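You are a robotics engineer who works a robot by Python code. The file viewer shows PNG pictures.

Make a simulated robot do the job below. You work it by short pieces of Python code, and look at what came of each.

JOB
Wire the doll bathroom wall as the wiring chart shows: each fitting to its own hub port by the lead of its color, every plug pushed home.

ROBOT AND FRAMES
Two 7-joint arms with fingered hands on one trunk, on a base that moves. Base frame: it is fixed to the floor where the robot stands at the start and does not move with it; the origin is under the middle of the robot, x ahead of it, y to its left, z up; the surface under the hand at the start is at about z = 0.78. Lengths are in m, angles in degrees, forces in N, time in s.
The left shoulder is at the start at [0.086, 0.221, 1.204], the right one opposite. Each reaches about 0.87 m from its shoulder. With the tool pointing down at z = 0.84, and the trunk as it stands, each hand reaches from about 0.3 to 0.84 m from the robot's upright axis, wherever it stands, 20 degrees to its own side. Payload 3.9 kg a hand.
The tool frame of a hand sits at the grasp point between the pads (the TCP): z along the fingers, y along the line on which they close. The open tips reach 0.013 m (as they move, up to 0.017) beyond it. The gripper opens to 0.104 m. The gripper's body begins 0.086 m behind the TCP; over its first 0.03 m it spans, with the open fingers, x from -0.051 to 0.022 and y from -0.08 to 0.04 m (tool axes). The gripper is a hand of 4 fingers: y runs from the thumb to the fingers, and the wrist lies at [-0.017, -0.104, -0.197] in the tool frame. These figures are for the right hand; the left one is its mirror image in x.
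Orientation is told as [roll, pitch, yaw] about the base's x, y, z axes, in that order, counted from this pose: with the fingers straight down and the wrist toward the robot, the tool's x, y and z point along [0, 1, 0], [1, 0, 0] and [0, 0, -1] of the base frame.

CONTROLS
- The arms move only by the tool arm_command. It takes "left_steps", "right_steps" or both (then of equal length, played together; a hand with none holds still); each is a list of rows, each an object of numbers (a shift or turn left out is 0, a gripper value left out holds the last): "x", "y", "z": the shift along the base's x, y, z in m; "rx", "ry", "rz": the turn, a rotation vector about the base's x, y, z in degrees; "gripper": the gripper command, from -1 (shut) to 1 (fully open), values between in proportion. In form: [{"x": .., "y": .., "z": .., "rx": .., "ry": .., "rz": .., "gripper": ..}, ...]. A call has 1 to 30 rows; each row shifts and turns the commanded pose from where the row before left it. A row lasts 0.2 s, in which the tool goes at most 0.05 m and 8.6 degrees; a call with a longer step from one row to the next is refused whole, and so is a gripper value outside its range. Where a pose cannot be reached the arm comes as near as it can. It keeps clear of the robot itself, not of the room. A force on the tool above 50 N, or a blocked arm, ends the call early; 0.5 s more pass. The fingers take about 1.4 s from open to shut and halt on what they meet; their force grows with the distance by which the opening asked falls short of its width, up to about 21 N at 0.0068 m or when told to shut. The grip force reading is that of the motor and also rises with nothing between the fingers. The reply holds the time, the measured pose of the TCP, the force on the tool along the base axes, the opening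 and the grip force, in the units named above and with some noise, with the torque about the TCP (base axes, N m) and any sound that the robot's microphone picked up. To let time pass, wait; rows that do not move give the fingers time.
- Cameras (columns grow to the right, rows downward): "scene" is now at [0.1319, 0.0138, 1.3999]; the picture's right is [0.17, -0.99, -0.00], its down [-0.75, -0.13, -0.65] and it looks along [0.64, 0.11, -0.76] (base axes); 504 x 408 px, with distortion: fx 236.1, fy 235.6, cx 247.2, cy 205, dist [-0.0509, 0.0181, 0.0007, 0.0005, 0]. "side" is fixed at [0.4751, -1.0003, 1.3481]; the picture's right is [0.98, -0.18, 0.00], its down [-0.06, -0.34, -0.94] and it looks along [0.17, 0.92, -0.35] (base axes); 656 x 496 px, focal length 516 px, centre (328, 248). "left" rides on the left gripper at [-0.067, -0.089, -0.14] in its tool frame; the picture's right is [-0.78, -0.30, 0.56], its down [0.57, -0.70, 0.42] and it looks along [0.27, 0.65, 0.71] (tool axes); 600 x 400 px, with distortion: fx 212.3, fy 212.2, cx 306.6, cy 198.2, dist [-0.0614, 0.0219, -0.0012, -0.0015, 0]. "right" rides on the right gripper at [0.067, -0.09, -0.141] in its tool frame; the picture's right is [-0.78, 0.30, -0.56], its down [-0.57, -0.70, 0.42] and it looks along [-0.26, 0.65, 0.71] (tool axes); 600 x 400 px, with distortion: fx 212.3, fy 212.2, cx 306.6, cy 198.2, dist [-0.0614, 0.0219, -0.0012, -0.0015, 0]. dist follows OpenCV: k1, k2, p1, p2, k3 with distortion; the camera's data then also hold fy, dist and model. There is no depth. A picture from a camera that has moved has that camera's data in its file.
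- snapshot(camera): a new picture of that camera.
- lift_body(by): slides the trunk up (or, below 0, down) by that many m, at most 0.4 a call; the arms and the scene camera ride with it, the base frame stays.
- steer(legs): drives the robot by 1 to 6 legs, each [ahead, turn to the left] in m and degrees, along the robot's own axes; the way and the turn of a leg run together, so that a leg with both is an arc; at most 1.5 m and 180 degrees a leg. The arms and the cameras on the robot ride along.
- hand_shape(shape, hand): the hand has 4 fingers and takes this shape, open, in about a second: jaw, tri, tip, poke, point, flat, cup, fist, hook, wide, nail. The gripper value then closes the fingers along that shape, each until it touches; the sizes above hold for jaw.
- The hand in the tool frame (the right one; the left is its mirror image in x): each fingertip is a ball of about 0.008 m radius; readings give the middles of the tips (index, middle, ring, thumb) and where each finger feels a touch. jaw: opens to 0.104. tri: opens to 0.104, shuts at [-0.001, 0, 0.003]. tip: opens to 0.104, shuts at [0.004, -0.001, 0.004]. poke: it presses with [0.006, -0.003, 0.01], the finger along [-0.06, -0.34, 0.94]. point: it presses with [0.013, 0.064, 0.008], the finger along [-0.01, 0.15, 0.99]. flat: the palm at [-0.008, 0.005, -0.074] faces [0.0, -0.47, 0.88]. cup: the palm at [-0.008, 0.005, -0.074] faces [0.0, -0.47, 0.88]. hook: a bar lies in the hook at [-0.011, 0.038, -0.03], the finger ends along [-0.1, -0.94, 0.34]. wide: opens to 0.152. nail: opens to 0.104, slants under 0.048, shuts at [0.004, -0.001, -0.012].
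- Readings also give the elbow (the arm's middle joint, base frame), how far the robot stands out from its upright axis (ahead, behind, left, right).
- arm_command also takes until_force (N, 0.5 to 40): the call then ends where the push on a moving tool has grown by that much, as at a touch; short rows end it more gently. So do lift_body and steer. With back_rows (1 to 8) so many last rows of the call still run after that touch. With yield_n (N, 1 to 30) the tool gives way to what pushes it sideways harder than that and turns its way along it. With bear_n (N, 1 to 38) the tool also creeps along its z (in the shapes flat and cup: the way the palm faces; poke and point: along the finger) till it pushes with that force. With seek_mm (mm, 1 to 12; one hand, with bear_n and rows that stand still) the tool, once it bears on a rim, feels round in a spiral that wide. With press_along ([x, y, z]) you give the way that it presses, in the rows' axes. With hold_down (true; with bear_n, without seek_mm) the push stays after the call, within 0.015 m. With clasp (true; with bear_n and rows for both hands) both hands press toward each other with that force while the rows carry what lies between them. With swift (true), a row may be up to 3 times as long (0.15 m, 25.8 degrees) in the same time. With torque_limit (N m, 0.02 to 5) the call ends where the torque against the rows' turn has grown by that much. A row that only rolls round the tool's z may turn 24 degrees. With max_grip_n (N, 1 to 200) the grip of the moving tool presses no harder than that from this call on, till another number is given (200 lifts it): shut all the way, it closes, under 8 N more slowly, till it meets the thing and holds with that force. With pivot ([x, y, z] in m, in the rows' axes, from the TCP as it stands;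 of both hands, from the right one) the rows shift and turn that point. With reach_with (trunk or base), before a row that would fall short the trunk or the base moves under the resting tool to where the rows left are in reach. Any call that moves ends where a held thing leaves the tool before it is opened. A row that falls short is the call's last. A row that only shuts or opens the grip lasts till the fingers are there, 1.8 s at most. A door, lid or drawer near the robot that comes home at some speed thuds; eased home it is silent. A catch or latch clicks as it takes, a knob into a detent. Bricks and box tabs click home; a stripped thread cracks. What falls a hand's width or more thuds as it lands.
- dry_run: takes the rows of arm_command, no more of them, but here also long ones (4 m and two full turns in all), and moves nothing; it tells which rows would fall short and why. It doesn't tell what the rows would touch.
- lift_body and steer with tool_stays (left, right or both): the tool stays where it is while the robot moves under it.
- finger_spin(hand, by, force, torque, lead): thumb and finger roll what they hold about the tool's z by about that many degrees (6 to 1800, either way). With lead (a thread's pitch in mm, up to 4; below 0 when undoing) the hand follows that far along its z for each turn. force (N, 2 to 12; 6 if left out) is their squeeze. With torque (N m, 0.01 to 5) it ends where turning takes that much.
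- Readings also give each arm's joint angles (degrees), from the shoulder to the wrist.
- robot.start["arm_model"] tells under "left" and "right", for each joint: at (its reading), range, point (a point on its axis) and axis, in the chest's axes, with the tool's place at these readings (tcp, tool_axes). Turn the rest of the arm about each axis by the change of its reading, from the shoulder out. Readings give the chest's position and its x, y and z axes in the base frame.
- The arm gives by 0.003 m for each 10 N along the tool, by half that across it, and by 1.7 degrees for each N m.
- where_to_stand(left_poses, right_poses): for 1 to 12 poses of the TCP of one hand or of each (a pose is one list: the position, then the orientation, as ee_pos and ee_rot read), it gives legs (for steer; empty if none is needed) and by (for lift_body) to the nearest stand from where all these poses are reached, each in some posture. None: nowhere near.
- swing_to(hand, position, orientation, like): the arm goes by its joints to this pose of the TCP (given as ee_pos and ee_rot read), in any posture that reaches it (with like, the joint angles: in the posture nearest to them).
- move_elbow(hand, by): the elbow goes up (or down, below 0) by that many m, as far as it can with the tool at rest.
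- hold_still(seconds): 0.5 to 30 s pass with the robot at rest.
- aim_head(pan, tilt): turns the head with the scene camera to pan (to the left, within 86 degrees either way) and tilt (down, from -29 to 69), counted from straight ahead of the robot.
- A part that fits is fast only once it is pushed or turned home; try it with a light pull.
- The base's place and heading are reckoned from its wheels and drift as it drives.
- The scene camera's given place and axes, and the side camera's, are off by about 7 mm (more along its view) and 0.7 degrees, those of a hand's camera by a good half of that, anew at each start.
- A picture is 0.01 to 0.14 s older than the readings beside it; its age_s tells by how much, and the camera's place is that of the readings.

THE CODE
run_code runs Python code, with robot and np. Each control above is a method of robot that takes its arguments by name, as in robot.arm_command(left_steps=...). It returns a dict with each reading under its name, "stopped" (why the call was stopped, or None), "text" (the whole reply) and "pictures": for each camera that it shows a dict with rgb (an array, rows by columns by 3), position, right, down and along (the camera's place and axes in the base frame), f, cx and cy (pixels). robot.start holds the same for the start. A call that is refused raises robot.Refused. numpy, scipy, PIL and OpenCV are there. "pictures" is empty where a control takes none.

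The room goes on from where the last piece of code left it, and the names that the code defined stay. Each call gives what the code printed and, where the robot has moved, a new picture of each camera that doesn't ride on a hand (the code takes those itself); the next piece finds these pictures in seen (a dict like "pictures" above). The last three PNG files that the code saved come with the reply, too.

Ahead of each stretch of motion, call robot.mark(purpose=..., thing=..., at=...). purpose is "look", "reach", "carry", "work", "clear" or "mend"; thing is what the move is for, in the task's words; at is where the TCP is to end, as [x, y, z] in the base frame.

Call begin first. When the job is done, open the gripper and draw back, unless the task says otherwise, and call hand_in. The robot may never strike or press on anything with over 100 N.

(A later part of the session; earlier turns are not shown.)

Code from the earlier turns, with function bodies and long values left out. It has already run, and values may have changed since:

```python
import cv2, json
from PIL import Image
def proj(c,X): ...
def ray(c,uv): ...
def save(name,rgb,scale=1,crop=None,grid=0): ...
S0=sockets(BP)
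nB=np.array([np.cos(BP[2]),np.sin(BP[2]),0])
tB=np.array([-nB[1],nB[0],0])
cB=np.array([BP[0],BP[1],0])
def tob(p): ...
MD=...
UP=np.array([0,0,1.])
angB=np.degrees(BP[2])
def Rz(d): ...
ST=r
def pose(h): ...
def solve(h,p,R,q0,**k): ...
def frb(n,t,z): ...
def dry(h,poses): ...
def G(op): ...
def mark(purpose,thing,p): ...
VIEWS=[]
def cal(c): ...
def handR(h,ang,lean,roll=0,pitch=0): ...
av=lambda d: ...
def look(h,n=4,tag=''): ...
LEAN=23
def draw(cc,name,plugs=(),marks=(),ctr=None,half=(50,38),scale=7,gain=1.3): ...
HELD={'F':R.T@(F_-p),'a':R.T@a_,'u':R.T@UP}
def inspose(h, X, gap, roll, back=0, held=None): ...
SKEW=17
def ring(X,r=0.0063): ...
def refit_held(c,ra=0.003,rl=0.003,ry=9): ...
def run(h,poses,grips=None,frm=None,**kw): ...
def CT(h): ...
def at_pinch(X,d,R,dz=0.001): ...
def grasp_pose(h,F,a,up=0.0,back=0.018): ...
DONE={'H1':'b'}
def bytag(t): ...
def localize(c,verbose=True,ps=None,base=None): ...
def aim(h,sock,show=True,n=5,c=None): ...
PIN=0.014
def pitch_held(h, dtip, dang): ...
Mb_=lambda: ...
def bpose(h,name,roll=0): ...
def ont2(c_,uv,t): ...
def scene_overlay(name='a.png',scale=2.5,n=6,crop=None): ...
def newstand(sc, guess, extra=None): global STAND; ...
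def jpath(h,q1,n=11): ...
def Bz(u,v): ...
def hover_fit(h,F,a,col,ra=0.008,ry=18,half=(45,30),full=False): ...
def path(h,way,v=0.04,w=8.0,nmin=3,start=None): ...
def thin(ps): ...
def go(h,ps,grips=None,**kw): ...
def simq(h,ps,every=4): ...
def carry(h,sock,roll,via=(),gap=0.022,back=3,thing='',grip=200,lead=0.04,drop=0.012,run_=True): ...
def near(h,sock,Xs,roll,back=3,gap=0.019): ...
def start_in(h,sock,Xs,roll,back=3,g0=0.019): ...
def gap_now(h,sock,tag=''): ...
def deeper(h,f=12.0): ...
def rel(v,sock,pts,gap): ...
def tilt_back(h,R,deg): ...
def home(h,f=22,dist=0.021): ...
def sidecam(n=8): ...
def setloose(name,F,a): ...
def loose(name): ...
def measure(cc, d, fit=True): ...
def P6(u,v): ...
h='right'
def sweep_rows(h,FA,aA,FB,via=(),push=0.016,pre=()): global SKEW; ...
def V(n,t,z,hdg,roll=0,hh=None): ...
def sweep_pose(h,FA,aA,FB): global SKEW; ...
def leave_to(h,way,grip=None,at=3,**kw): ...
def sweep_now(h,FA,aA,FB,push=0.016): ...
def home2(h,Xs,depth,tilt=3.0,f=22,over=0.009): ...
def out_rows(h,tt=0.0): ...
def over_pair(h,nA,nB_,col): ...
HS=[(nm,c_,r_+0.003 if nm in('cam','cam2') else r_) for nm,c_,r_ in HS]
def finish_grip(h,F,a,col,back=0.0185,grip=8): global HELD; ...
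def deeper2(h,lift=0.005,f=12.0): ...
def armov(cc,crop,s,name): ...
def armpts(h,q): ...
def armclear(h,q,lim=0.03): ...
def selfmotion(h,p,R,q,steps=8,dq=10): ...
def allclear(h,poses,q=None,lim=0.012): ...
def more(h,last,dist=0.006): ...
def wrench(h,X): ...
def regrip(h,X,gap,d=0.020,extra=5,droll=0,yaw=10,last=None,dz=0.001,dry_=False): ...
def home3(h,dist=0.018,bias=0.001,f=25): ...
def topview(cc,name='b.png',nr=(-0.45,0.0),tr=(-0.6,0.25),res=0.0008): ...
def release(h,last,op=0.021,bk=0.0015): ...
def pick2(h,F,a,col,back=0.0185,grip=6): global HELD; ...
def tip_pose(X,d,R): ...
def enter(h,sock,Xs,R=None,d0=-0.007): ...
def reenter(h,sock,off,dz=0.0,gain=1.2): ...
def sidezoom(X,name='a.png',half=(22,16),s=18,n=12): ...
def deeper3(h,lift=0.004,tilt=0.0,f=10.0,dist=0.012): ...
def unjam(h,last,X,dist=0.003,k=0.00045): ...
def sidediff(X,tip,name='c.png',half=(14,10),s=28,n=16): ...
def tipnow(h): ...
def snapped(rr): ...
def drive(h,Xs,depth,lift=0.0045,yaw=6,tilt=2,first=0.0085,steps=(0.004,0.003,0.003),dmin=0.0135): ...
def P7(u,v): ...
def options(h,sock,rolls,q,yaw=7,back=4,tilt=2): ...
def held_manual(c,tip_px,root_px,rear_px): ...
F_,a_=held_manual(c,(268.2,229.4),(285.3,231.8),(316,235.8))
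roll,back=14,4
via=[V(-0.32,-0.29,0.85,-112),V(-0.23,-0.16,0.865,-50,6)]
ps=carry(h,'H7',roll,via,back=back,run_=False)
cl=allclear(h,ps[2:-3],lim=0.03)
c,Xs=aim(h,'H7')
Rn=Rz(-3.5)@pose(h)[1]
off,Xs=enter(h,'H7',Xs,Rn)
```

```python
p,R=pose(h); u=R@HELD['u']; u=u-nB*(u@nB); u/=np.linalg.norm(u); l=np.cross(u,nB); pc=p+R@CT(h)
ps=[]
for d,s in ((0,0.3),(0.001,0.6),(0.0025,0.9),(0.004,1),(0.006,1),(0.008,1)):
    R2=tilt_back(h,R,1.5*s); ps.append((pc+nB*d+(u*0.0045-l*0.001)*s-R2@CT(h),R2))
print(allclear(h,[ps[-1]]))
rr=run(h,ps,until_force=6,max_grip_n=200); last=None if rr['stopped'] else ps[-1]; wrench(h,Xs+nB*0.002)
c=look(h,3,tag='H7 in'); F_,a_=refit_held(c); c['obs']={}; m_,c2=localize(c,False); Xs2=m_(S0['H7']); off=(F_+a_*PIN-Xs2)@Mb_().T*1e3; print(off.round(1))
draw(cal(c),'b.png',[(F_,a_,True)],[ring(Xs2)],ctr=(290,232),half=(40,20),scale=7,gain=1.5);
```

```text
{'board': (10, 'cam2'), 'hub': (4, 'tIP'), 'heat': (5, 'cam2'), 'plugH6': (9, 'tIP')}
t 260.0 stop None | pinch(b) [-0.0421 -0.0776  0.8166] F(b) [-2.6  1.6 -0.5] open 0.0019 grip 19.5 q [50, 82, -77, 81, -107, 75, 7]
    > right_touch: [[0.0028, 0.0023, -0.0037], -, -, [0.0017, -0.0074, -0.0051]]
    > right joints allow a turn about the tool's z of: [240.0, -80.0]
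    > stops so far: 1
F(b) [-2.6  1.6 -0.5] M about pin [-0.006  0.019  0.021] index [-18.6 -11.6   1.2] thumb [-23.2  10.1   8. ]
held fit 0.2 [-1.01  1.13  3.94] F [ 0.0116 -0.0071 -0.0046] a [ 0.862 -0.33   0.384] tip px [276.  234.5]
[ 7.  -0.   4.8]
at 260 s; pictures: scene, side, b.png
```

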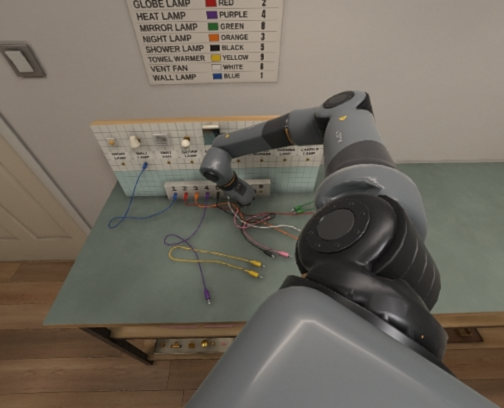

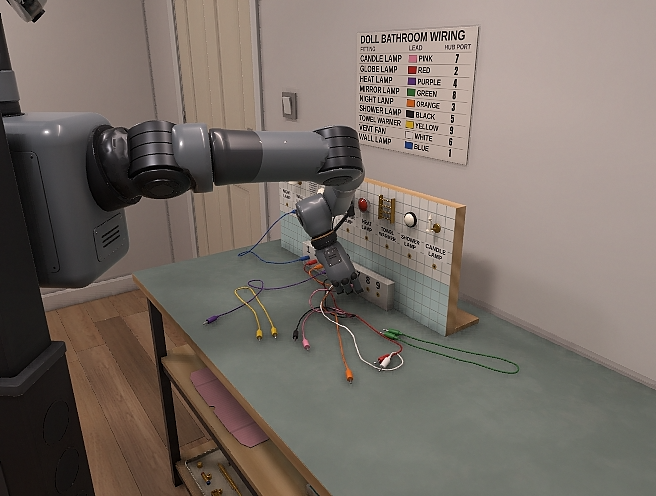

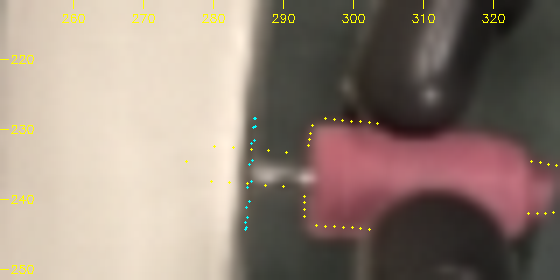

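```python
def finish(h,Xs,g,lift=0.0015,steps=(0.003,0.003,0.003),dmin=0.013):
    p,R=pose(h); u=R@HELD['u']; u=u-nB*(u@nB); u/=np.linalg.norm(u); dist=g+0.006
    ps=[(p+nB*dist*s+u*lift*s,R) for s in (0.2,0.45,0.72,1)]
    rr=run(h,ps,until_force=25); last=None if rr['stopped'] else ps[-1]; done=snapped(rr); wrench(h,Xs+nB*0.004)
    for st in steps:
        p,R=pose(h); dp=-(p+R@CT(h)-Xs)@nB
        if done or last is None or dp<dmin+0.002: break
        rr,last=unjam(h,last,Xs,st); done=snapped(rr); wrench(h,Xs+nB*0.004)
    return done,last
regrip(h,Xs2,0.007,d=0.0195,extra=2,yaw=7,last=last)
g,Xs2,im=gap_now(h,'H7'); Image.fromarray(im).save('a.png')
if 0.004<g<0.0095:
    done,last=finish(h,Xs2,g); g,Xs2,im=gap_now(h,'H7'); Image.fromarray(im).save('b.png')
```

```text
{'table': (11, 'rPIP'), 'board': (10, 'cam2'), 'hub': (-1, 'tIP'), 'heat': (9, 'cam2'), 'plugH6': (3, 'tIP')}
t 263.1 stop None | pinch(b) [-0.0502 -0.0754  0.8123] F(b) [ 1.2 -0.4  1. ] open 0.0076 grip 9.2 q [50, 80, -77, 80, -108, 77, 16]
    > right_touch: [[0.0049, 0.0033, -0.0122], -, -, [0.0027, -0.0096, -0.0106]]
    > right joints allow a turn about the tool's z of: [230.0, -90.0]
    > stops so far: 1
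gap mm 6.7 fit 0.23 [-1.7  0.6 -0. ]
t 265.4 stop None | pinch(b) [-0.0431 -0.0762  0.8135] F(b) [-11.4  -1.    0.2] open 0.0046 grip 20.8 q [51, 79, -77, 78, -108, 77, 14]
    > right_touch: [[0.0065, 0.0029, -0.0097], -, -, [-0.0007, -0.0061, -0.0114]]
    > right joints allow a turn about the tool's z of: [240.0, -90.0]
    > stops so far: 1
F(b) [-11.4  -1.    0.2] M about pin [ 0.01   0.076 -0.016] index [-22.9 -10.9  -0.1] thumb [-25.5   9.6   5.1]
shift mm [0.  0.3 1.4]
t 266.2 stop None | pinch(b) [-0.0386 -0.0763  0.8133] F(b) [-8.5 -2.1 -1.2] open 0.0037 grip 20.7 q [51, 79, -77, 77, -108, 77, 13]
    > right_touch: [[0.0059, 0.0029, -0.01], -, -, [-0.0006, -0.006, -0.0106]]
    > right joints allow a turn about the tool's z of: [240.0, -90.0]
    > heard: snap
    > stops so far: 1
F(b) [-8.5 -2.1 -1.2] M about pin [ 0.012 -0.016 -0.036] index [-18.4 -11.   -0.3] thumb [-20.8   9.8   4.6]
gap mm 1.1 fit 0.21 [ 3.9 -0.2  1.5]
at 266 s; pictures: scene, side, a.png, b.png
```

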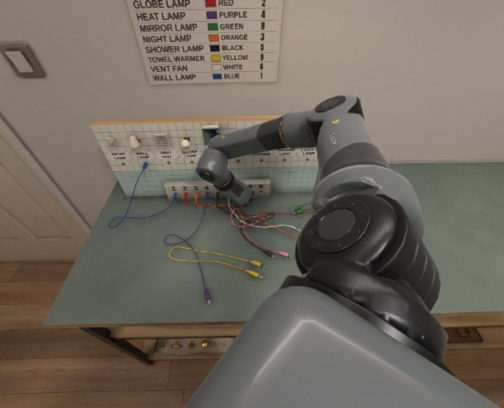

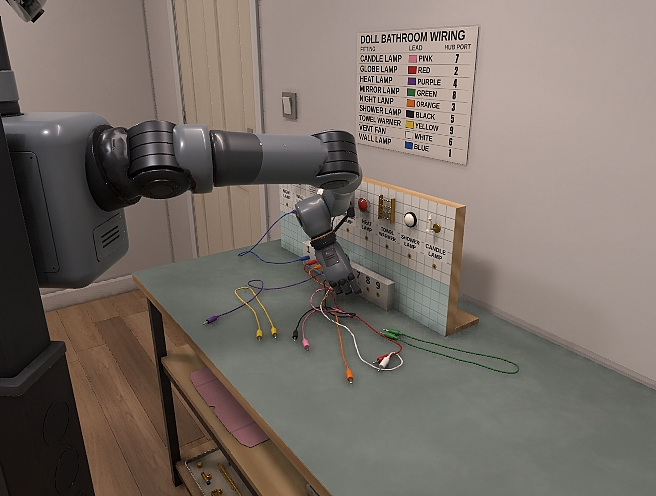

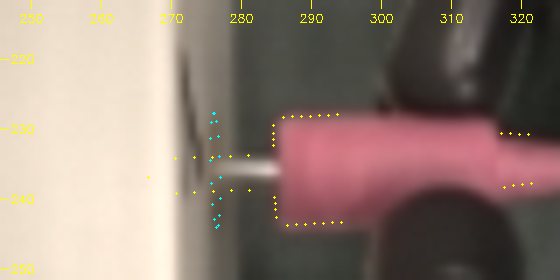

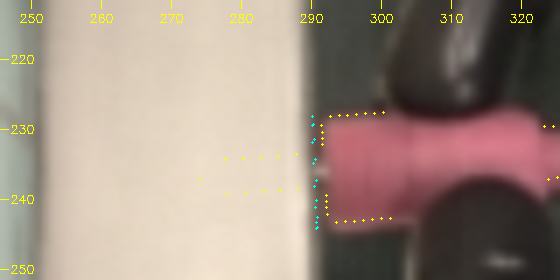

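```python
rr,last=unjam(h,last,Xs2,0.004); wrench(h,Xs2+nB*0.004)
g,Xs2,im=gap_now(h,'H7'); Image.fromarray(im).save('b.png')
c=VIEWS[-1]; save('a.png',c['rgb']*1.2,5,(230,200,380,400),20)
```

```text
shift mm [-0.   0.6 -0.5]
t 267.0 stop None | pinch(b) [-0.0364 -0.0761  0.8139] F(b) [-12.4  -2.6  -0.9] open 0.0037 grip 21.3 q [51, 79, -77, 77, -107, 77, 13]
    > right_touch: [[0.0062, 0.0034, -0.0094], -, -, [-0.0008, -0.0064, -0.0105]]
    > right joints allow a turn about the tool's z of: [240.0, -90.0]
    > stops so far: 1
F(b) [-12.4  -2.6  -0.9] M about pin [-0.018  0.048 -0.033] index [-16.9 -10.4   1.3] thumb [-19.3  10.5   6.3]
gap mm 0.3 fit 0.23 [ 4.7 -0.2  0.7]
at 267 s; pictures: scene, side, b.png, a.png
```

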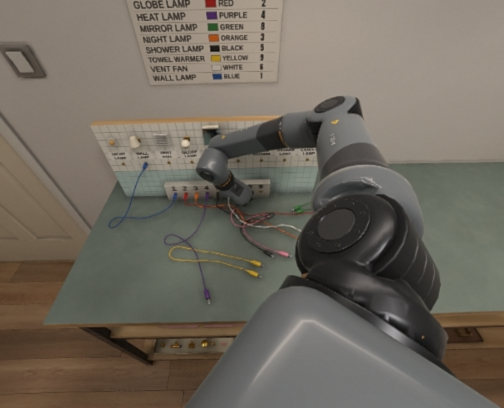

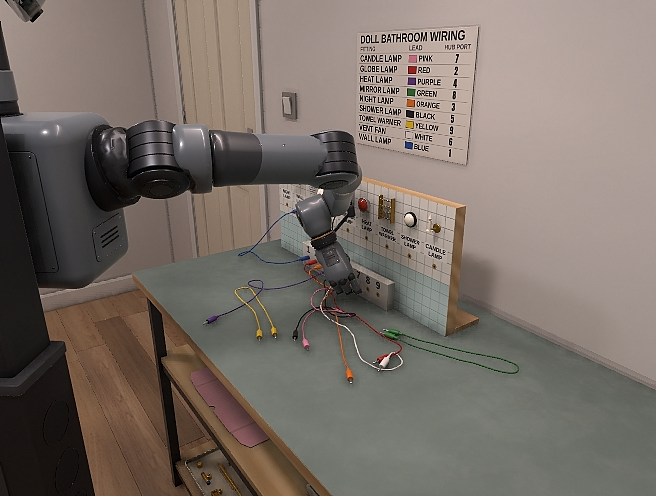

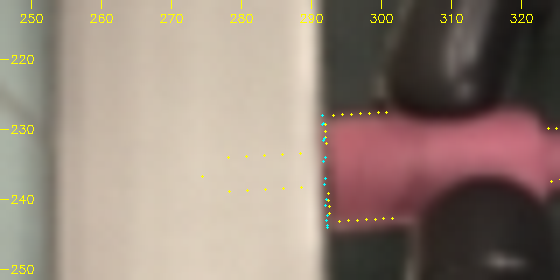

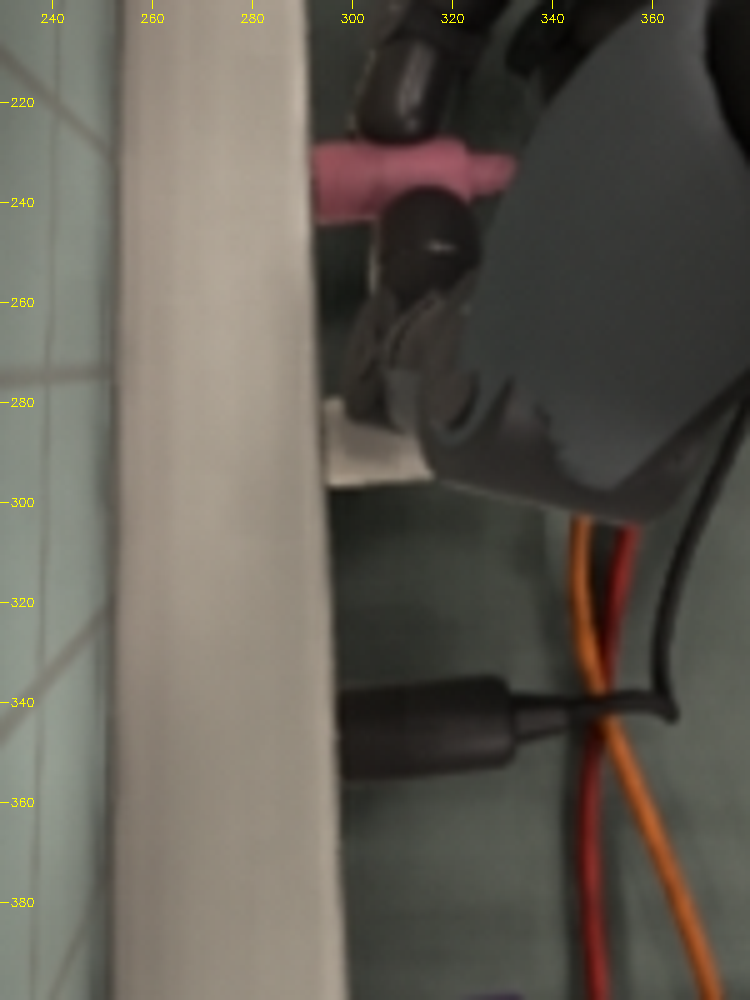

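```python
DONE['H7']='p'
c=look(h,10,tag='H7 check'); c['obs']={}; m_,c2=localize(c,False); cc=cal(c)
def seatview(cc,m_,socks,name='a.png',s=12):
    ims=[]
    for k in socks:
        X=m_(S0[k]); ax=np.cross(nB,cc['position']-X); ax/=np.linalg.norm(ax)
        xs=np.arange(0.006,-0.036,-0.00007); ys=np.arange(-0.009,0.009,0.00007); Y,Xx=np.meshgrid(ys,xs,indexing='ij')
        P=X+Xx.reshape(-1,1)*nB+Y.reshape(-1,1)*ax; uv=proj(cc,P).astype(np.float32)
        a=cv2.remap((np.clip(cc['rgb']/255,0,1)**0.7*255).astype(np.uint8),uv[:,0].reshape(Y.shape),uv[:,1].reshape(Y.shape),cv2.INTER_CUBIC)
        for d in (0,0.024):
            x=int((0.006+d)/0.00007); cv2.line(a,(x,0),(x,30),(0,255,255),1); cv2.line(a,(x,a.shape[0]-30),(x,a.shape[0]),(0,255,255),1)
        cv2.putText(a,k,(5,25),0,0.8,(255,255,0),2); ims.append(a)
    while len(ims)%2: ims.append(ims[0]*0)
    Image.fromarray(np.vstack([np.hstack(ims[i:i+2]) for i in range(0,len(ims),2)])).save(name)
seatview(cc,m_,['H7','H6','H5'])
```

```text
at 267 s; pictures: a.png
```

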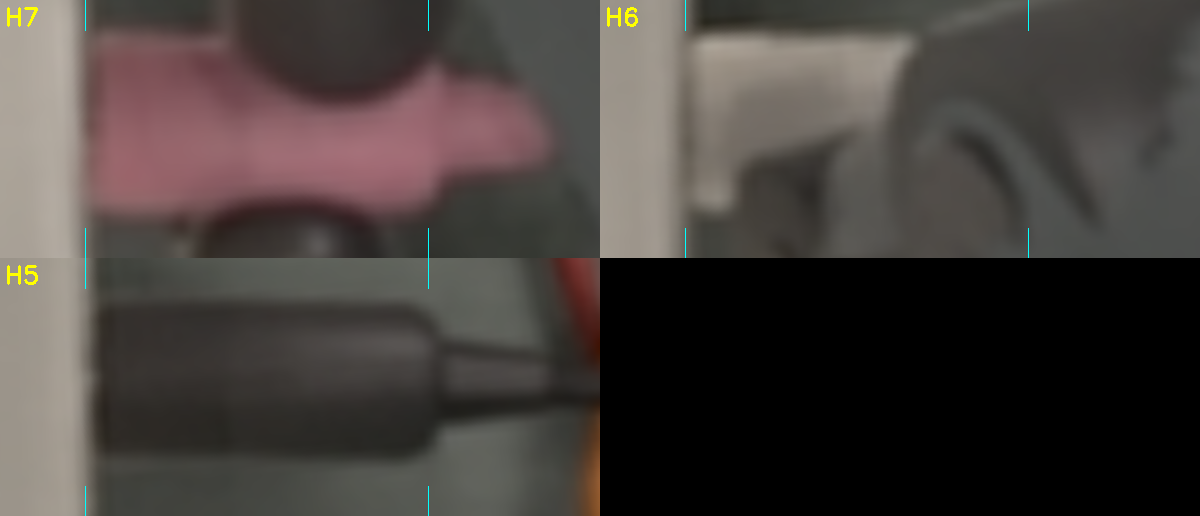

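```python
sc_=sidecam(12)
def topview(cc,name='b.png',nr=(-0.45,0.0),tr=(-0.6,0.25),res=0.0008,step=0.05,z=0.785,gain=1.2):
    ns=np.arange(nr[1],nr[0],-res); ts=np.arange(tr[1],tr[0],-res); N,T=np.meshgrid(ns,ts,indexing='ij')
    X=cB+N.reshape(-1,1)*nB+T.reshape(-1,1)*tB; X[:,2]=z; uv=proj(cc,X).astype(np.float32)
    a=cv2.remap(np.clip(cc['rgb']*gain,0,255).astype(np.uint8),uv[:,0].reshape(N.shape),uv[:,1].reshape(N.shape),cv2.INTER_CUBIC)
    for t_ in np.arange(np.ceil(tr[0]/step)*step,tr[1],step):
        x=int((tr[1]-t_)/res); cv2.line(a,(x,0),(x,8),(255,255,0),1); cv2.putText(a,'%.2f'%t_,(x-16,22),0,0.4,(255,255,0),1)
    for n_ in np.arange(np.ceil(nr[0]/step)*step,nr[1],step):
        y=int((nr[1]-n_)/res); cv2.line(a,(0,y),(8,y),(255,255,0),1); cv2.putText(a,'%.2f'%n_,(10,y+4),0,0.4,(255,255,0),1)
    if name: Image.fromarray(a).save(name)
    return a
kw=dict(nr=(-0.22,-0.02),tr=(-0.42,-0.2),res=0.0004,step=0.02,z=0.786,gain=1.4)
v7=[v for v in VIEWS if v['tag']=='H7 pre'][-1]
Image.fromarray(np.hstack([topview(sc_,None,**kw),topview(cal(v7),None,**kw)])).save('a.png')
save('b.png',cc['rgb']*1.3,4,(250,0,500,150),20)
```

```text
at 267 s; pictures: a.png, b.png
```

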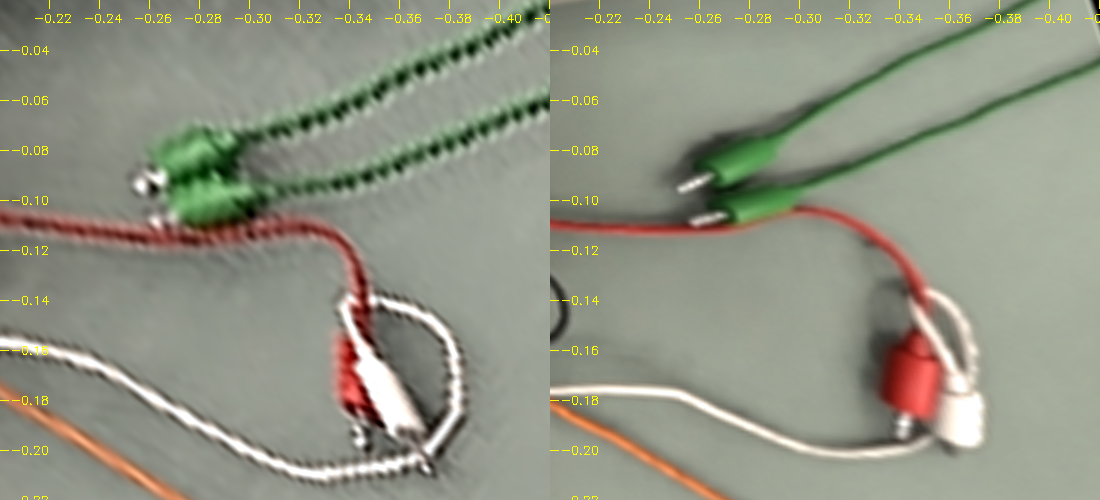

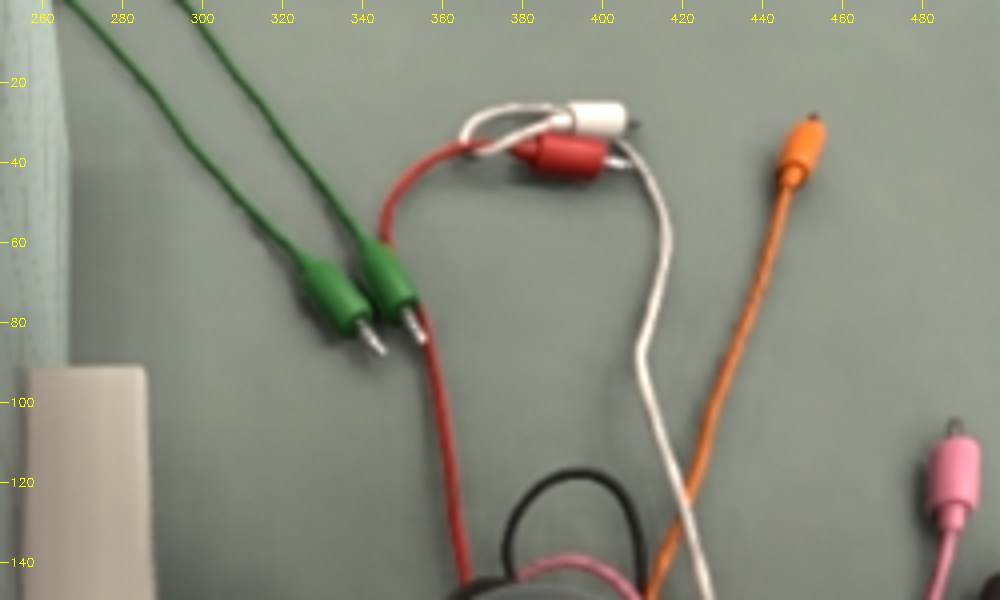

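```python
setloose('gA',frb(-0.0885,-0.2655,0.786),av(116+angB)); setloose('gB',frb(-0.1055,-0.2705,0.786),av(103+angB))
FA,aA=loose('gA'); FB,aB=loose('gB')
side=av(116+90+angB)
def thumb_pose(h,X,hdg,roll,op):
    global SKEW
    SKEW=7; Rs=handR(h,hdg+angB,LEAN,roll); SKEW=17
    return (X-Rs@np.array([0,-(op/2+0.0095),-0.001]),Rs)
HSN=HS
def openHS(op):
    d={'idx':(0.010,op/2+0.008,0.0),'thb':(0,-(op/2+0.0095),-0.001),'iDIP':(0.011,op/2+0.018,-0.016),'iPIP':(0.012,0.055,-0.04),'tIP':(0,-(op/2+0.021),-0.021),'tMCP':(0,-0.052,-0.055)}
    return [(nm,d.get(nm,c_),r_) for nm,c_,r_ in HSN]
X0=FA-aA*0.036+side*0.0125; X0[2]=0.7895
print(tob(X0))
q0=np.array(ST[h+'_joint angles'])
way=[V(-0.17,-0.13,0.87,25,8),V(-0.17,-0.25,0.875,85),grasp_pose(h,FA,aA,0.05),grasp_pose(h,FA,aA,0.0)]
ps,gr=leave_to(h,way); print(len(ps),allclear(h,ps[4:],lim=0.03)); print(dry(h,thin(ps))[:300]); simq(h,ps)
qg=q0
for p_,R_ in ps: qg,e=solve(h,p_,R_,qg,it=14,center=0.03,marg=2)
HS=openHS(0.052)
for hdg in (110,120,130):
    for roll in (0,-10,-20):
        print(hdg,roll,allclear(h,[thumb_pose(h,X0,hdg,roll,0.052)],qg,lim=0.02))
HS=HSN
```

```text
[-0.08395356 -0.30333623  0.7895    ]
23 {'table': (0, 'rPIP'), 'board': (16, 'rMCP')}
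every row is in reach
right fingertips at the last pose, as now bent (base frame): [[0.815, -0.054, 0.79], [0.829, -0.086, 0.825], [0.84, -0.103, 0.824], [0.806, -0.074, 0.79]]
3 [54, 84, -80, 90, -106, 79, 20] 0.0 el [-0.25 -0.28  1.21] wr [-0.16 -0.    1.02]
7 [53, 101, -82, 115, -111, 77, 4] 0.0 el [-0.27 -0.34  1.26] wr [-0.24 -0.06  1.05]
11 [41, 120, -80, 132, -129, 60, -15] 0.0 el [-0.33 -0.39  1.31] wr [-0.29 -0.17  1.05]
15 [33, 134, -87, 133, -156, 29, -25] 0.0 el [-0.38 -0.4   1.36] wr [-0.29 -0.29  1.05]
19 [19, 124, -81, 102, -141, -13, -65] 0.0 el [-0.34 -0.38  1.33] wr [-0.18 -0.37  1.03]
22 [8, 110, -72, 86, -142, -18, -71] 0.0 el [-0.31 -0.38  1.27] wr [-0.15 -0.38  0.96]
110 0 {'table': (1, 'idx'), 'board': (-13, 'rMCP')}
110 -10 {'table': (1, 'thb'), 'board': (-10, 'iPIP')}
110 -20 {'table': (1, 'thb'), 'board': (0, 'iPIP')}
120 0 {'table': (1, 'idx'), 'board': (-14, 'rMCP')}
120 -10 {'table': (1, 'thb'), 'board': (-11, 'rMCP')}
120 -20 {'table': (1, 'thb'), 'board': (-1, 'rMCP')}
130 0 {'table': (1, 'idx'), 'board': (-14, 'rMCP'), 'A_board': (17, 'disc')}
130 -10 {'table': (1, 'thb'), 'board': (-14, 'rMCP')}
130 -20 {'table': (1, 'thb'), 'board': (-7, 'rMCP')}
at 267 s; pictures: scene, side
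```

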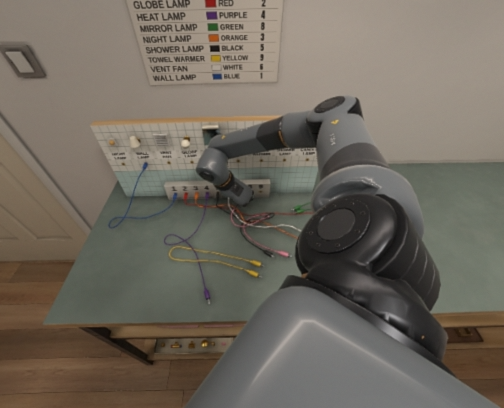

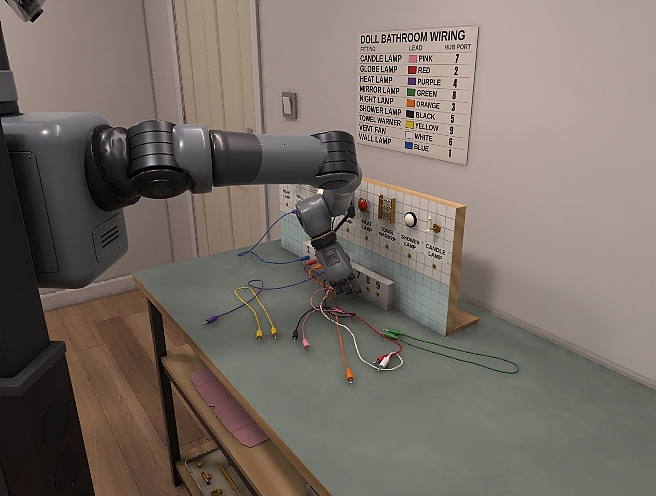

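```python
X0=frb(-0.0855,-0.302,0.790)
HS=openHS(0.052)
for hdg in (30,40,50): print(hdg,allclear(h,[thumb_pose(h,X0,hdg,-14,0.052),thumb_pose(h,X0+UP*0.028,hdg,-14,0.052)],q0,lim=0.025))
way=[V(-0.14,-0.14,0.865,8,6),V(-0.125,-0.27,0.86,28,-8),thumb_pose(h,X0+UP*0.026,36,-14,0.052)]
ps,gr=leave_to(h,way,G(0.052)); print(len(ps),allclear(h,ps[4:],lim=0.03)); HS=HSN
mark('clear','pink lead, hub port 7',ps[3][0]); release(h,last)
ps,gr=leave_to(h,way,G(0.052))
mark('reach','green lead',grasp_pose(h,FA,aA)[0])
go(h,ps,gr)
c=look(h,tag='over green'); cc=cal(c); p,R=pose(h); tp=p+R@np.array(ST[h+'_fingertips'][3]); print('thumb',tob(tp).round(4))
kw=dict(nr=(-0.22,-0.02),tr=(-0.42,-0.2),res=0.0003,step=0.02,z=0.786,gain=1.3)
topview(cc,'b.png',**kw); save('a.png',c['rgb'],1.5,grid=50)
```

```text
30 {'table': (2, 'thb')}
40 {'table': (2, 'thb')}
50 {'table': (2, 'thb'), 'board': (24, 'iDIP')}
14 {'table': (28, 'thb')}
t 268.8 stop None | pinch(b) [-0.0383 -0.0764  0.814 ] F(b) [-1.6 -0.4  0.3] open 0.022 grip 0.0 q [51, 79, -77, 78, -108, 77, 14]
    > right_touch: [-, -, -, [0.0042, -0.0435, -0.0138]]
    > right joints allow a turn about the tool's z of: [240.0, -90.0]
    > stops so far: 1
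t 272.0 stop None | pinch(b) [-0.0719 -0.3283  0.8338] F(b) [ 0.4  0.2 -0.9] open 0.0518 grip 0.0 q [32, 113, -86, 112, -149, 61, -10]
    > right joints allow a turn about the tool's z of: [310.0, -10.0]
    > stops so far: 1
thumb [-0.0896 -0.3027  0.824 ]
at 272 s; pictures: scene, side, b.png, a.png
```

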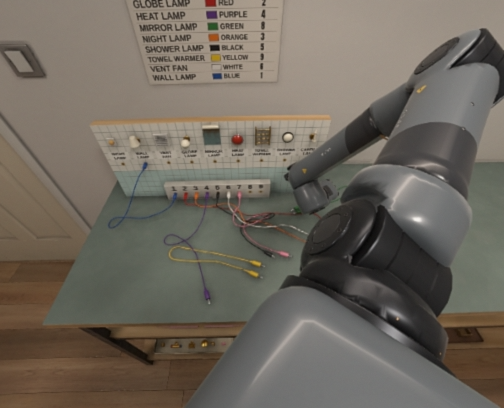

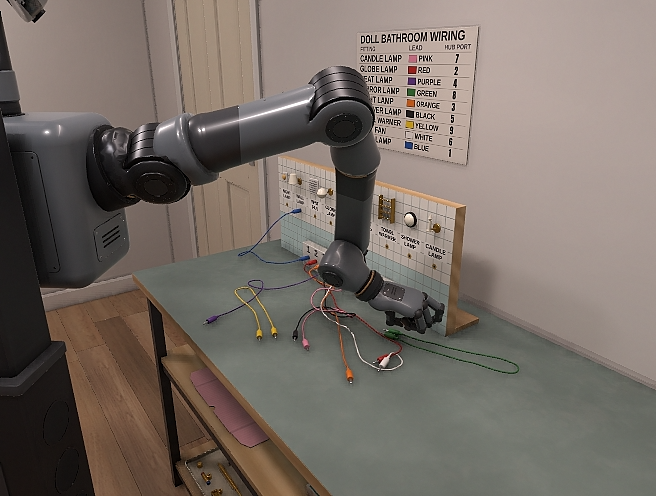

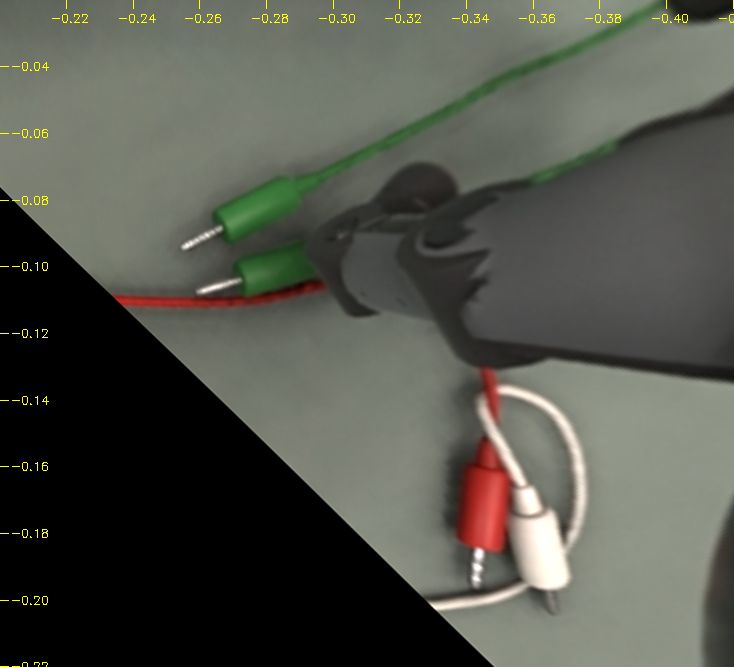

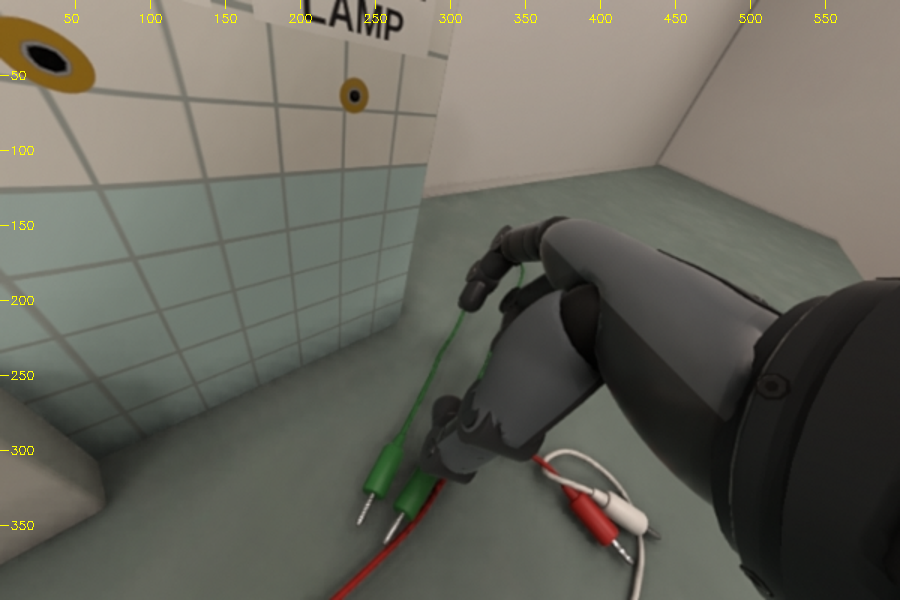

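```python
setloose('gA',frb(-0.0875,-0.267,0.786),av(116+angB)); FA,aA=loose('gA')
op=0.066; Z=0.7905
pts=[(-0.085,-0.3025,Z+0.026,36,-11),(-0.083,-0.3025,Z+0.02,36,-8),(-0.083,-0.3025,Z+0.008,36,-8),(-0.083,-0.3025,Z+0.001,36,-8),(-0.088,-0.302,Z,37,-8),(-0.100,-0.300,Z,40,-8),(-0.114,-0.296,Z,45,-8),(-0.125,-0.289,Z,51,-8),(-0.131,-0.281,Z+0.001,57,-8)]
ps=[thumb_pose(h,frb(n_,t_,z_),hg,rl,op) for n_,t_,z_,hg,rl in pts]
HS=openHS(op); print(allclear(h,ps,lim=0.025)); HS=HSN
hov=grasp_pose(h,FA,aA,0.022)
up_=thumb_pose(h,frb(-0.131,-0.280,Z+0.02),66,-6,op)
ps2=path(h,[up_,grasp_pose(h,FA+side*0.008,av(100+angB),0.03),hov],start=ps[-1]); print(allclear(h,ps2,lim=0.025))
gr=[G(op)]+[None]*(len(ps)-1)+[None,None,G(0.021)]+[None]*(len(ps2)-3)
go(h,ps+ps2,gr)
c,F_,a_=hover_fit(h,FA,aA,'g',full=True); topview(cal(c),'c.png',**kw);
```

```text
{'table': (2, 'thb'), 'REACH': (9, '')}
{'table': (22, 'rPIP'), 'board': (15, 'rMCP'), 'REACH': (15, '')}
NOT RUN: right hand would fall short: row 9, 11, 12, 13, 14 (row 9: joint 5 at its end (1 is at the shoulder); short by 0.01 m and 5.0 degrees; another posture of the arm reaches the last pose; with reach_with the robot looks for a place from which the rows are in reach)
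right fingertips at the last pose, as now bent (base frame): [[0.831, -0.041, 0.806], [0.823, -0.087, 0.836], [0.831, -0.107, 0.837], [0.
Traceback (most recent call last):
  File "code153", line 11, in <module>
    go(h,ps+ps2,gr)
    ~~^^^^^^^^^^^^^
  File "code74", line 24, in go
    if not t.startswith('every row'): print('NOT RUN:',t[:400]); raise RuntimeError('reach')
                                                                 ^^^^^^^^^^^^^^^^^^^^^^^^^^^
RuntimeError: reach
at 272 s; pictures: scene, side
```

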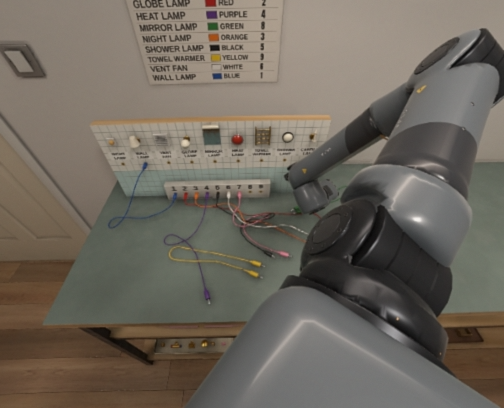

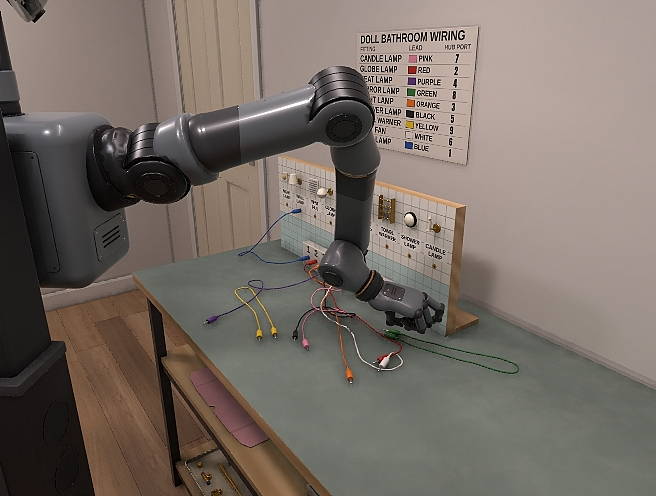

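```python
pts=[(-0.085,-0.3025,Z+0.026,36,-11),(-0.083,-0.3025,Z+0.02,36,-8),(-0.083,-0.3025,Z+0.008,36,-8),(-0.083,-0.3025,Z+0.001,36,-8),(-0.088,-0.302,Z,36,-8),(-0.100,-0.300,Z,37,-8),(-0.114,-0.296,Z,39,-8),(-0.125,-0.289,Z,41,-8),(-0.131,-0.281,Z+0.001,43,-8)]
ps=[thumb_pose(h,frb(n_,t_,z_),hg,rl,op) for n_,t_,z_,hg,rl in pts]
print(dry(h,ps)[:60]); print(MD[h]['rng'].tolist())
up_=thumb_pose(h,frb(-0.131,-0.280,Z+0.022),46,-3,op)
cands={}
for rl in (0,10,20):
    for n_,t_ in ((-0.12,-0.29),(-0.15,-0.27),(-0.18,-0.25)):
        ps2=path(h,[up_,V(n_,t_,0.84,75,rl),grasp_pose(h,FA+side*0.008,av(108+angB),0.035),hov],start=ps[-1])
        tx=dry(h,thin(ps+ps2)); cands[(rl,n_)]=ps2; print(rl,n_,len(ps2),tx[:150].replace('\n',' '))
```

```text
every row is in reach
right fingertips at the last pose, as 
[[-66.0, 170.0], [-23.0, 147.0], [-147.0, 147.0], [2.0, 144.0], [-164.0, 164.0], [-115.0, 115.0], [-172.0, 172.0]]
0 -0.12 10 every row is in reach right fingertips at the last pose, as now bent (base frame): [[0.831, -0.041, 0.806], [0.822, -0.087, 0.837], [0.831, -0.107, 0.
0 -0.15 10 every row is in reach right fingertips at the last pose, as now bent (base frame): [[0.831, -0.041, 0.806], [0.822, -0.087, 0.837], [0.831, -0.107, 0.
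0 -0.18 11 every row is in reach right fingertips at the last pose, as now bent (base frame): [[0.831, -0.041, 0.806], [0.823, -0.087, 0.836], [0.831, -0.107, 0.
10 -0.12 11 every row is in reach right fingertips at the last pose, as now bent (base frame): [[0.831, -0.041, 0.806], [0.822, -0.087, 0.837], [0.831, -0.107, 0.
10 -0.15 11 every row is in reach right fingertips at the last pose, as now bent (base frame): [[0.831, -0.041, 0.806], [0.823, -0.087, 0.837], [0.831, -0.107, 0.
10 -0.18 11 every row is in reach right fingertips at the last pose, as now bent (base frame): [[0.831, -0.041, 0.806], [0.823, -0.087, 0.837], [0.831, -0.107, 0.
20 -0.12 13 every row is in reach right fingertips at the last pose, as now bent (base frame): [[0.831, -0.041, 0.806], [0.823, -0.088, 0.837], [0.831, -0.107, 0.
20 -0.15 13 every row is in reach right fingertips at the last pose, as now bent (base frame): [[0.831, -0.041, 0.806], [0.822, -0.087, 0.837], [0.831, -0.107, 0.
20 -0.18 13 every row is in reach right fingertips at the last pose, as now bent (base frame): [[0.831, -0.041, 0.806], [0.822, -0.087, 0.837], [0.831, -0.107, 0.
at 272 s; pictures: scene, side
```

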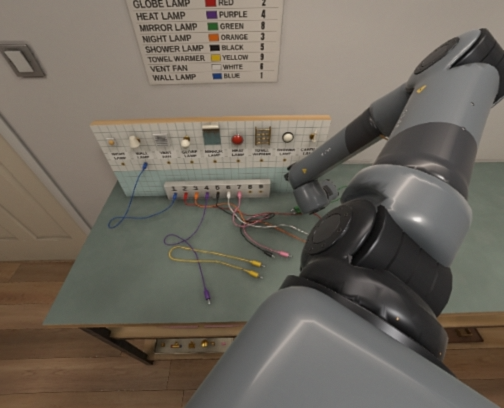

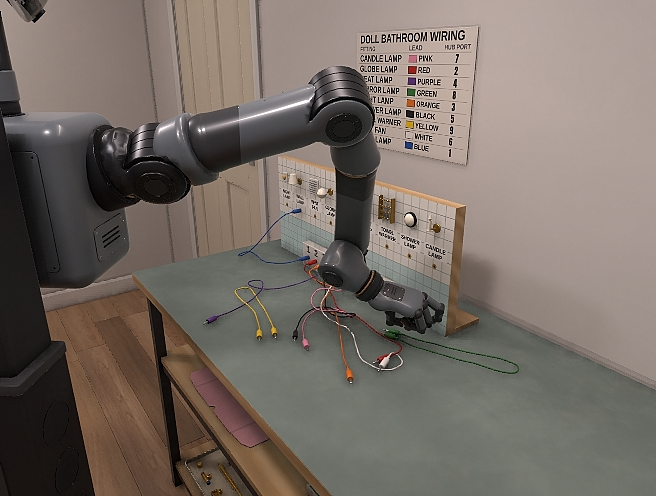

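```python
ps2=cands[(10,-0.12)]; print(allclear(h,ps+ps2,lim=0.03))
gr=[G(op)]+[None]*(len(ps)-1)+[None,None,G(0.021)]+[None]*(len(ps2)-3)
go(h,ps+ps2,gr)
c,F_,a_=hover_fit(h,FA,aA,'g',full=True); topview(cal(c),'c.png',**kw); print(armclear(h,np.array(ST[h+'_joint angles']),0.05))
```

```text
{'table': (16, 'thb'), 'board': (15, 'rMCP')}
t 276.5 stop None | pinch(b) [-0.0805 -0.2833  0.8108] F(b) [ 0.3 -0.9  0.1] open 0.0216 grip 0.0 q [-1, 113, -64, 88, -141, -19, -69]
    > right joints allow a turn about the tool's z of: [10.0, -100.0]
    > stops so far: 1
plug fit 0.18 [1.6 1.5 1.6] face(b) [-0.0896 -0.2663  0.786 ] heading(b) 117.6
{}
at 276 s; pictures: scene, side, b.png, a.png, c.png
```

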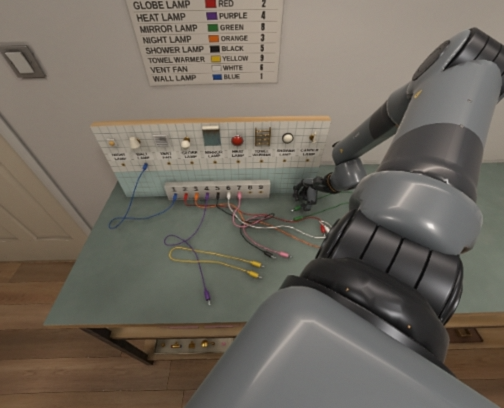

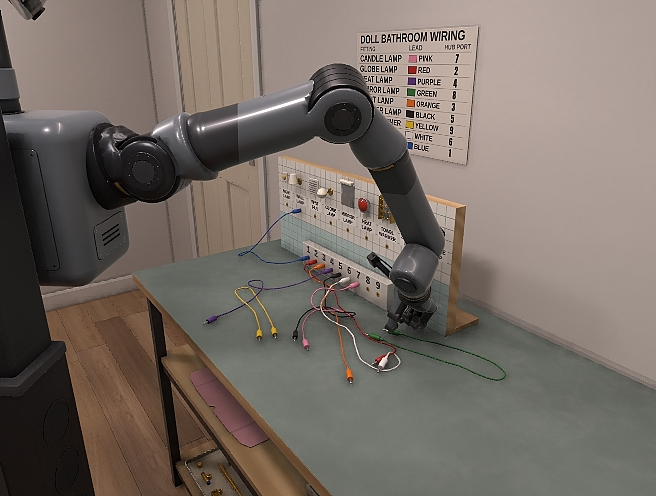

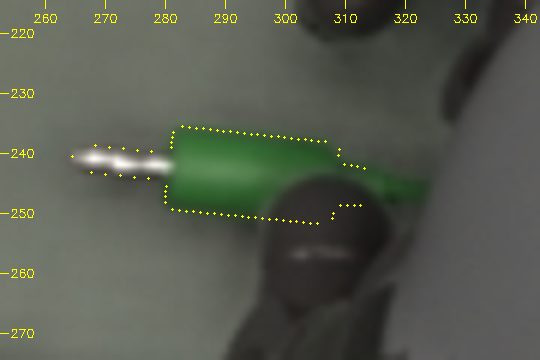

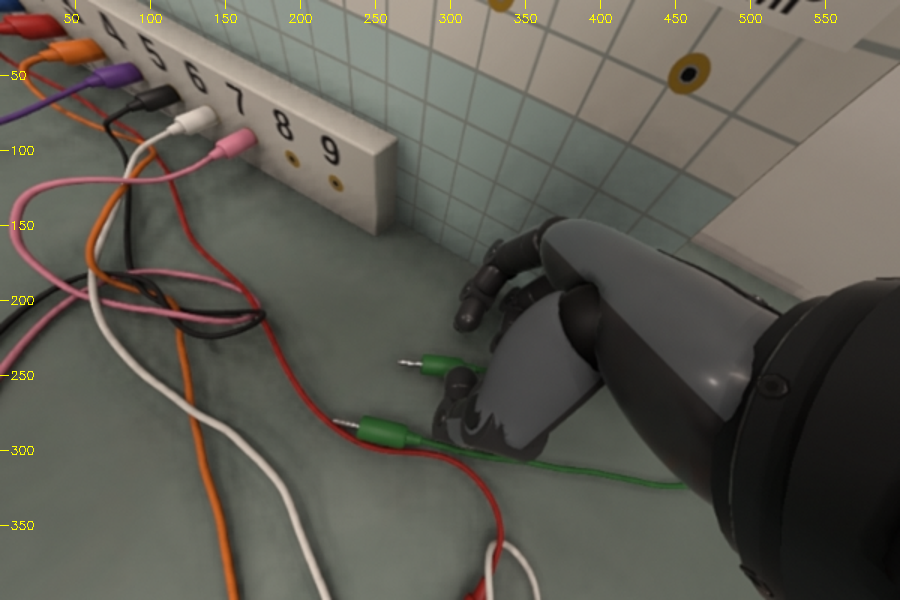

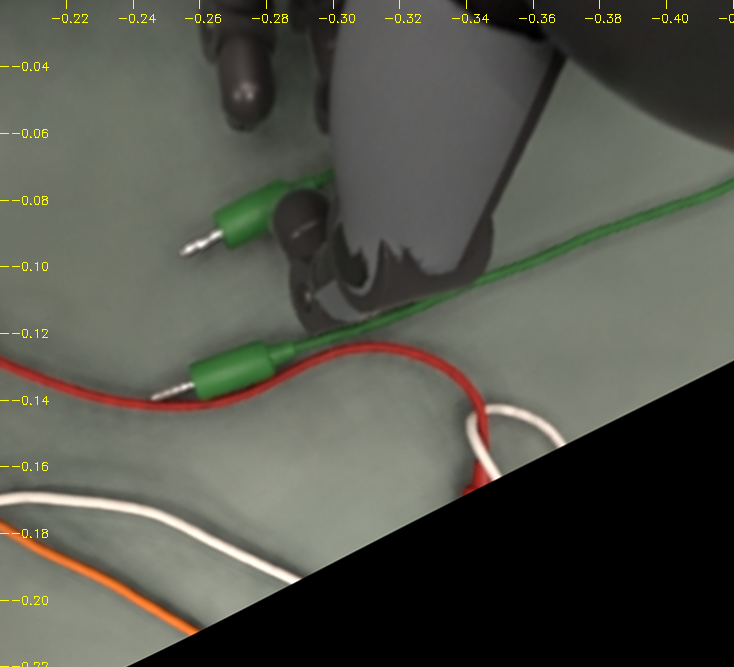

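```python
c,F_,a_=pick2(h,F_,a_,'g',back=0.018)
pitch_held(h,0.0023,0)
options(h,'H8',(14,18,22,26),np.array([50,84,-78,86,-107,74,7.]),tilt=3)
```

```text
down z 0.7899 [[0.0042, 0.0212, -0.0047], None, None, None]
t 279.7 stop None | pinch(b) [-0.0804 -0.2814  0.789 ] F(b) [-0.1 -0.3  2.4] open 0.0072 grip 5.7 q [-1, 109, -64, 85, -142, -19, -71]
    > right_touch: [[0.0046, 0.0032, -0.0112], -, -, [0.0007, -0.0078, -0.0104]]
    > right joints allow a turn about the tool's z of: [10.0, -90.0]
    > stops so far: 1
held fit 0.23 [-1.07  0.77  3.46] F [ 0.0172 -0.0077 -0.0019] a [ 0.857 -0.33   0.397] tip px [268.3 232.4]
14 {'board': (11, 'cam2'), 'hub': (11, 'tIP'), 'heat': (-4, 'cam2'), 'plugH7': (5, 'tIP'), 'A_heat': (1, 'disc')} 
    push {'board': (6, 'cam2'), 'hub': (-4, 'tIP'), 'heat': (-9, 'cam2'), 'plugH7': (7, 'tIP'), 'A_heat': (-6, 'disc')}
18 {'board': (11, 'cam2'), 'hub': (11, 'tIP'), 'heat': (1, 'cam2'), 'plugH7': (7, 'tIP'), 'A_heat': (4, 'disc')} 
    push {'board': (8, 'cam2'), 'hub': (-3, 'tIP'), 'heat': (-3, 'cam2'), 'plugH7': (9, 'tIP'), 'A_heat': (-5, 'disc')}
22 {'table': (11, 'iDIP'), 'board': (11, 'cam2'), 'hub': (11, 'tIP'), 'heat': (9, 'cam2'), 'towel': (7, 'cam'), 'plugH7': (10, 'tIP'), 'A_heat': (12, 'disc')} 
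    push {'table': (12, 'rPIP'), 'board': (9, 'cam2'), 'hub': (-3, 'tIP'), 'heat': (7, 'cam2'), 'towel': (5, 'cam'), 'plugH7': (12, 'tIP'), 'A_heat': (1, 'disc')}
26 {'table': (9, 'iDIP'), 'board': (11, 'cam2'), 'hub': (11, 'tIP'), 'towel': (-2, 'cam2')} 
    push {'table': (11, 'rPIP'), 'board': (11, 'cam2'), 'hub': (-3, 'tIP'), 'towel': (-2, 'cam2'), 'A_heat': (10, 'disc'), 'A_towel': (12, 'disc')}
at 280 s; pictures: scene, side, b.png
```

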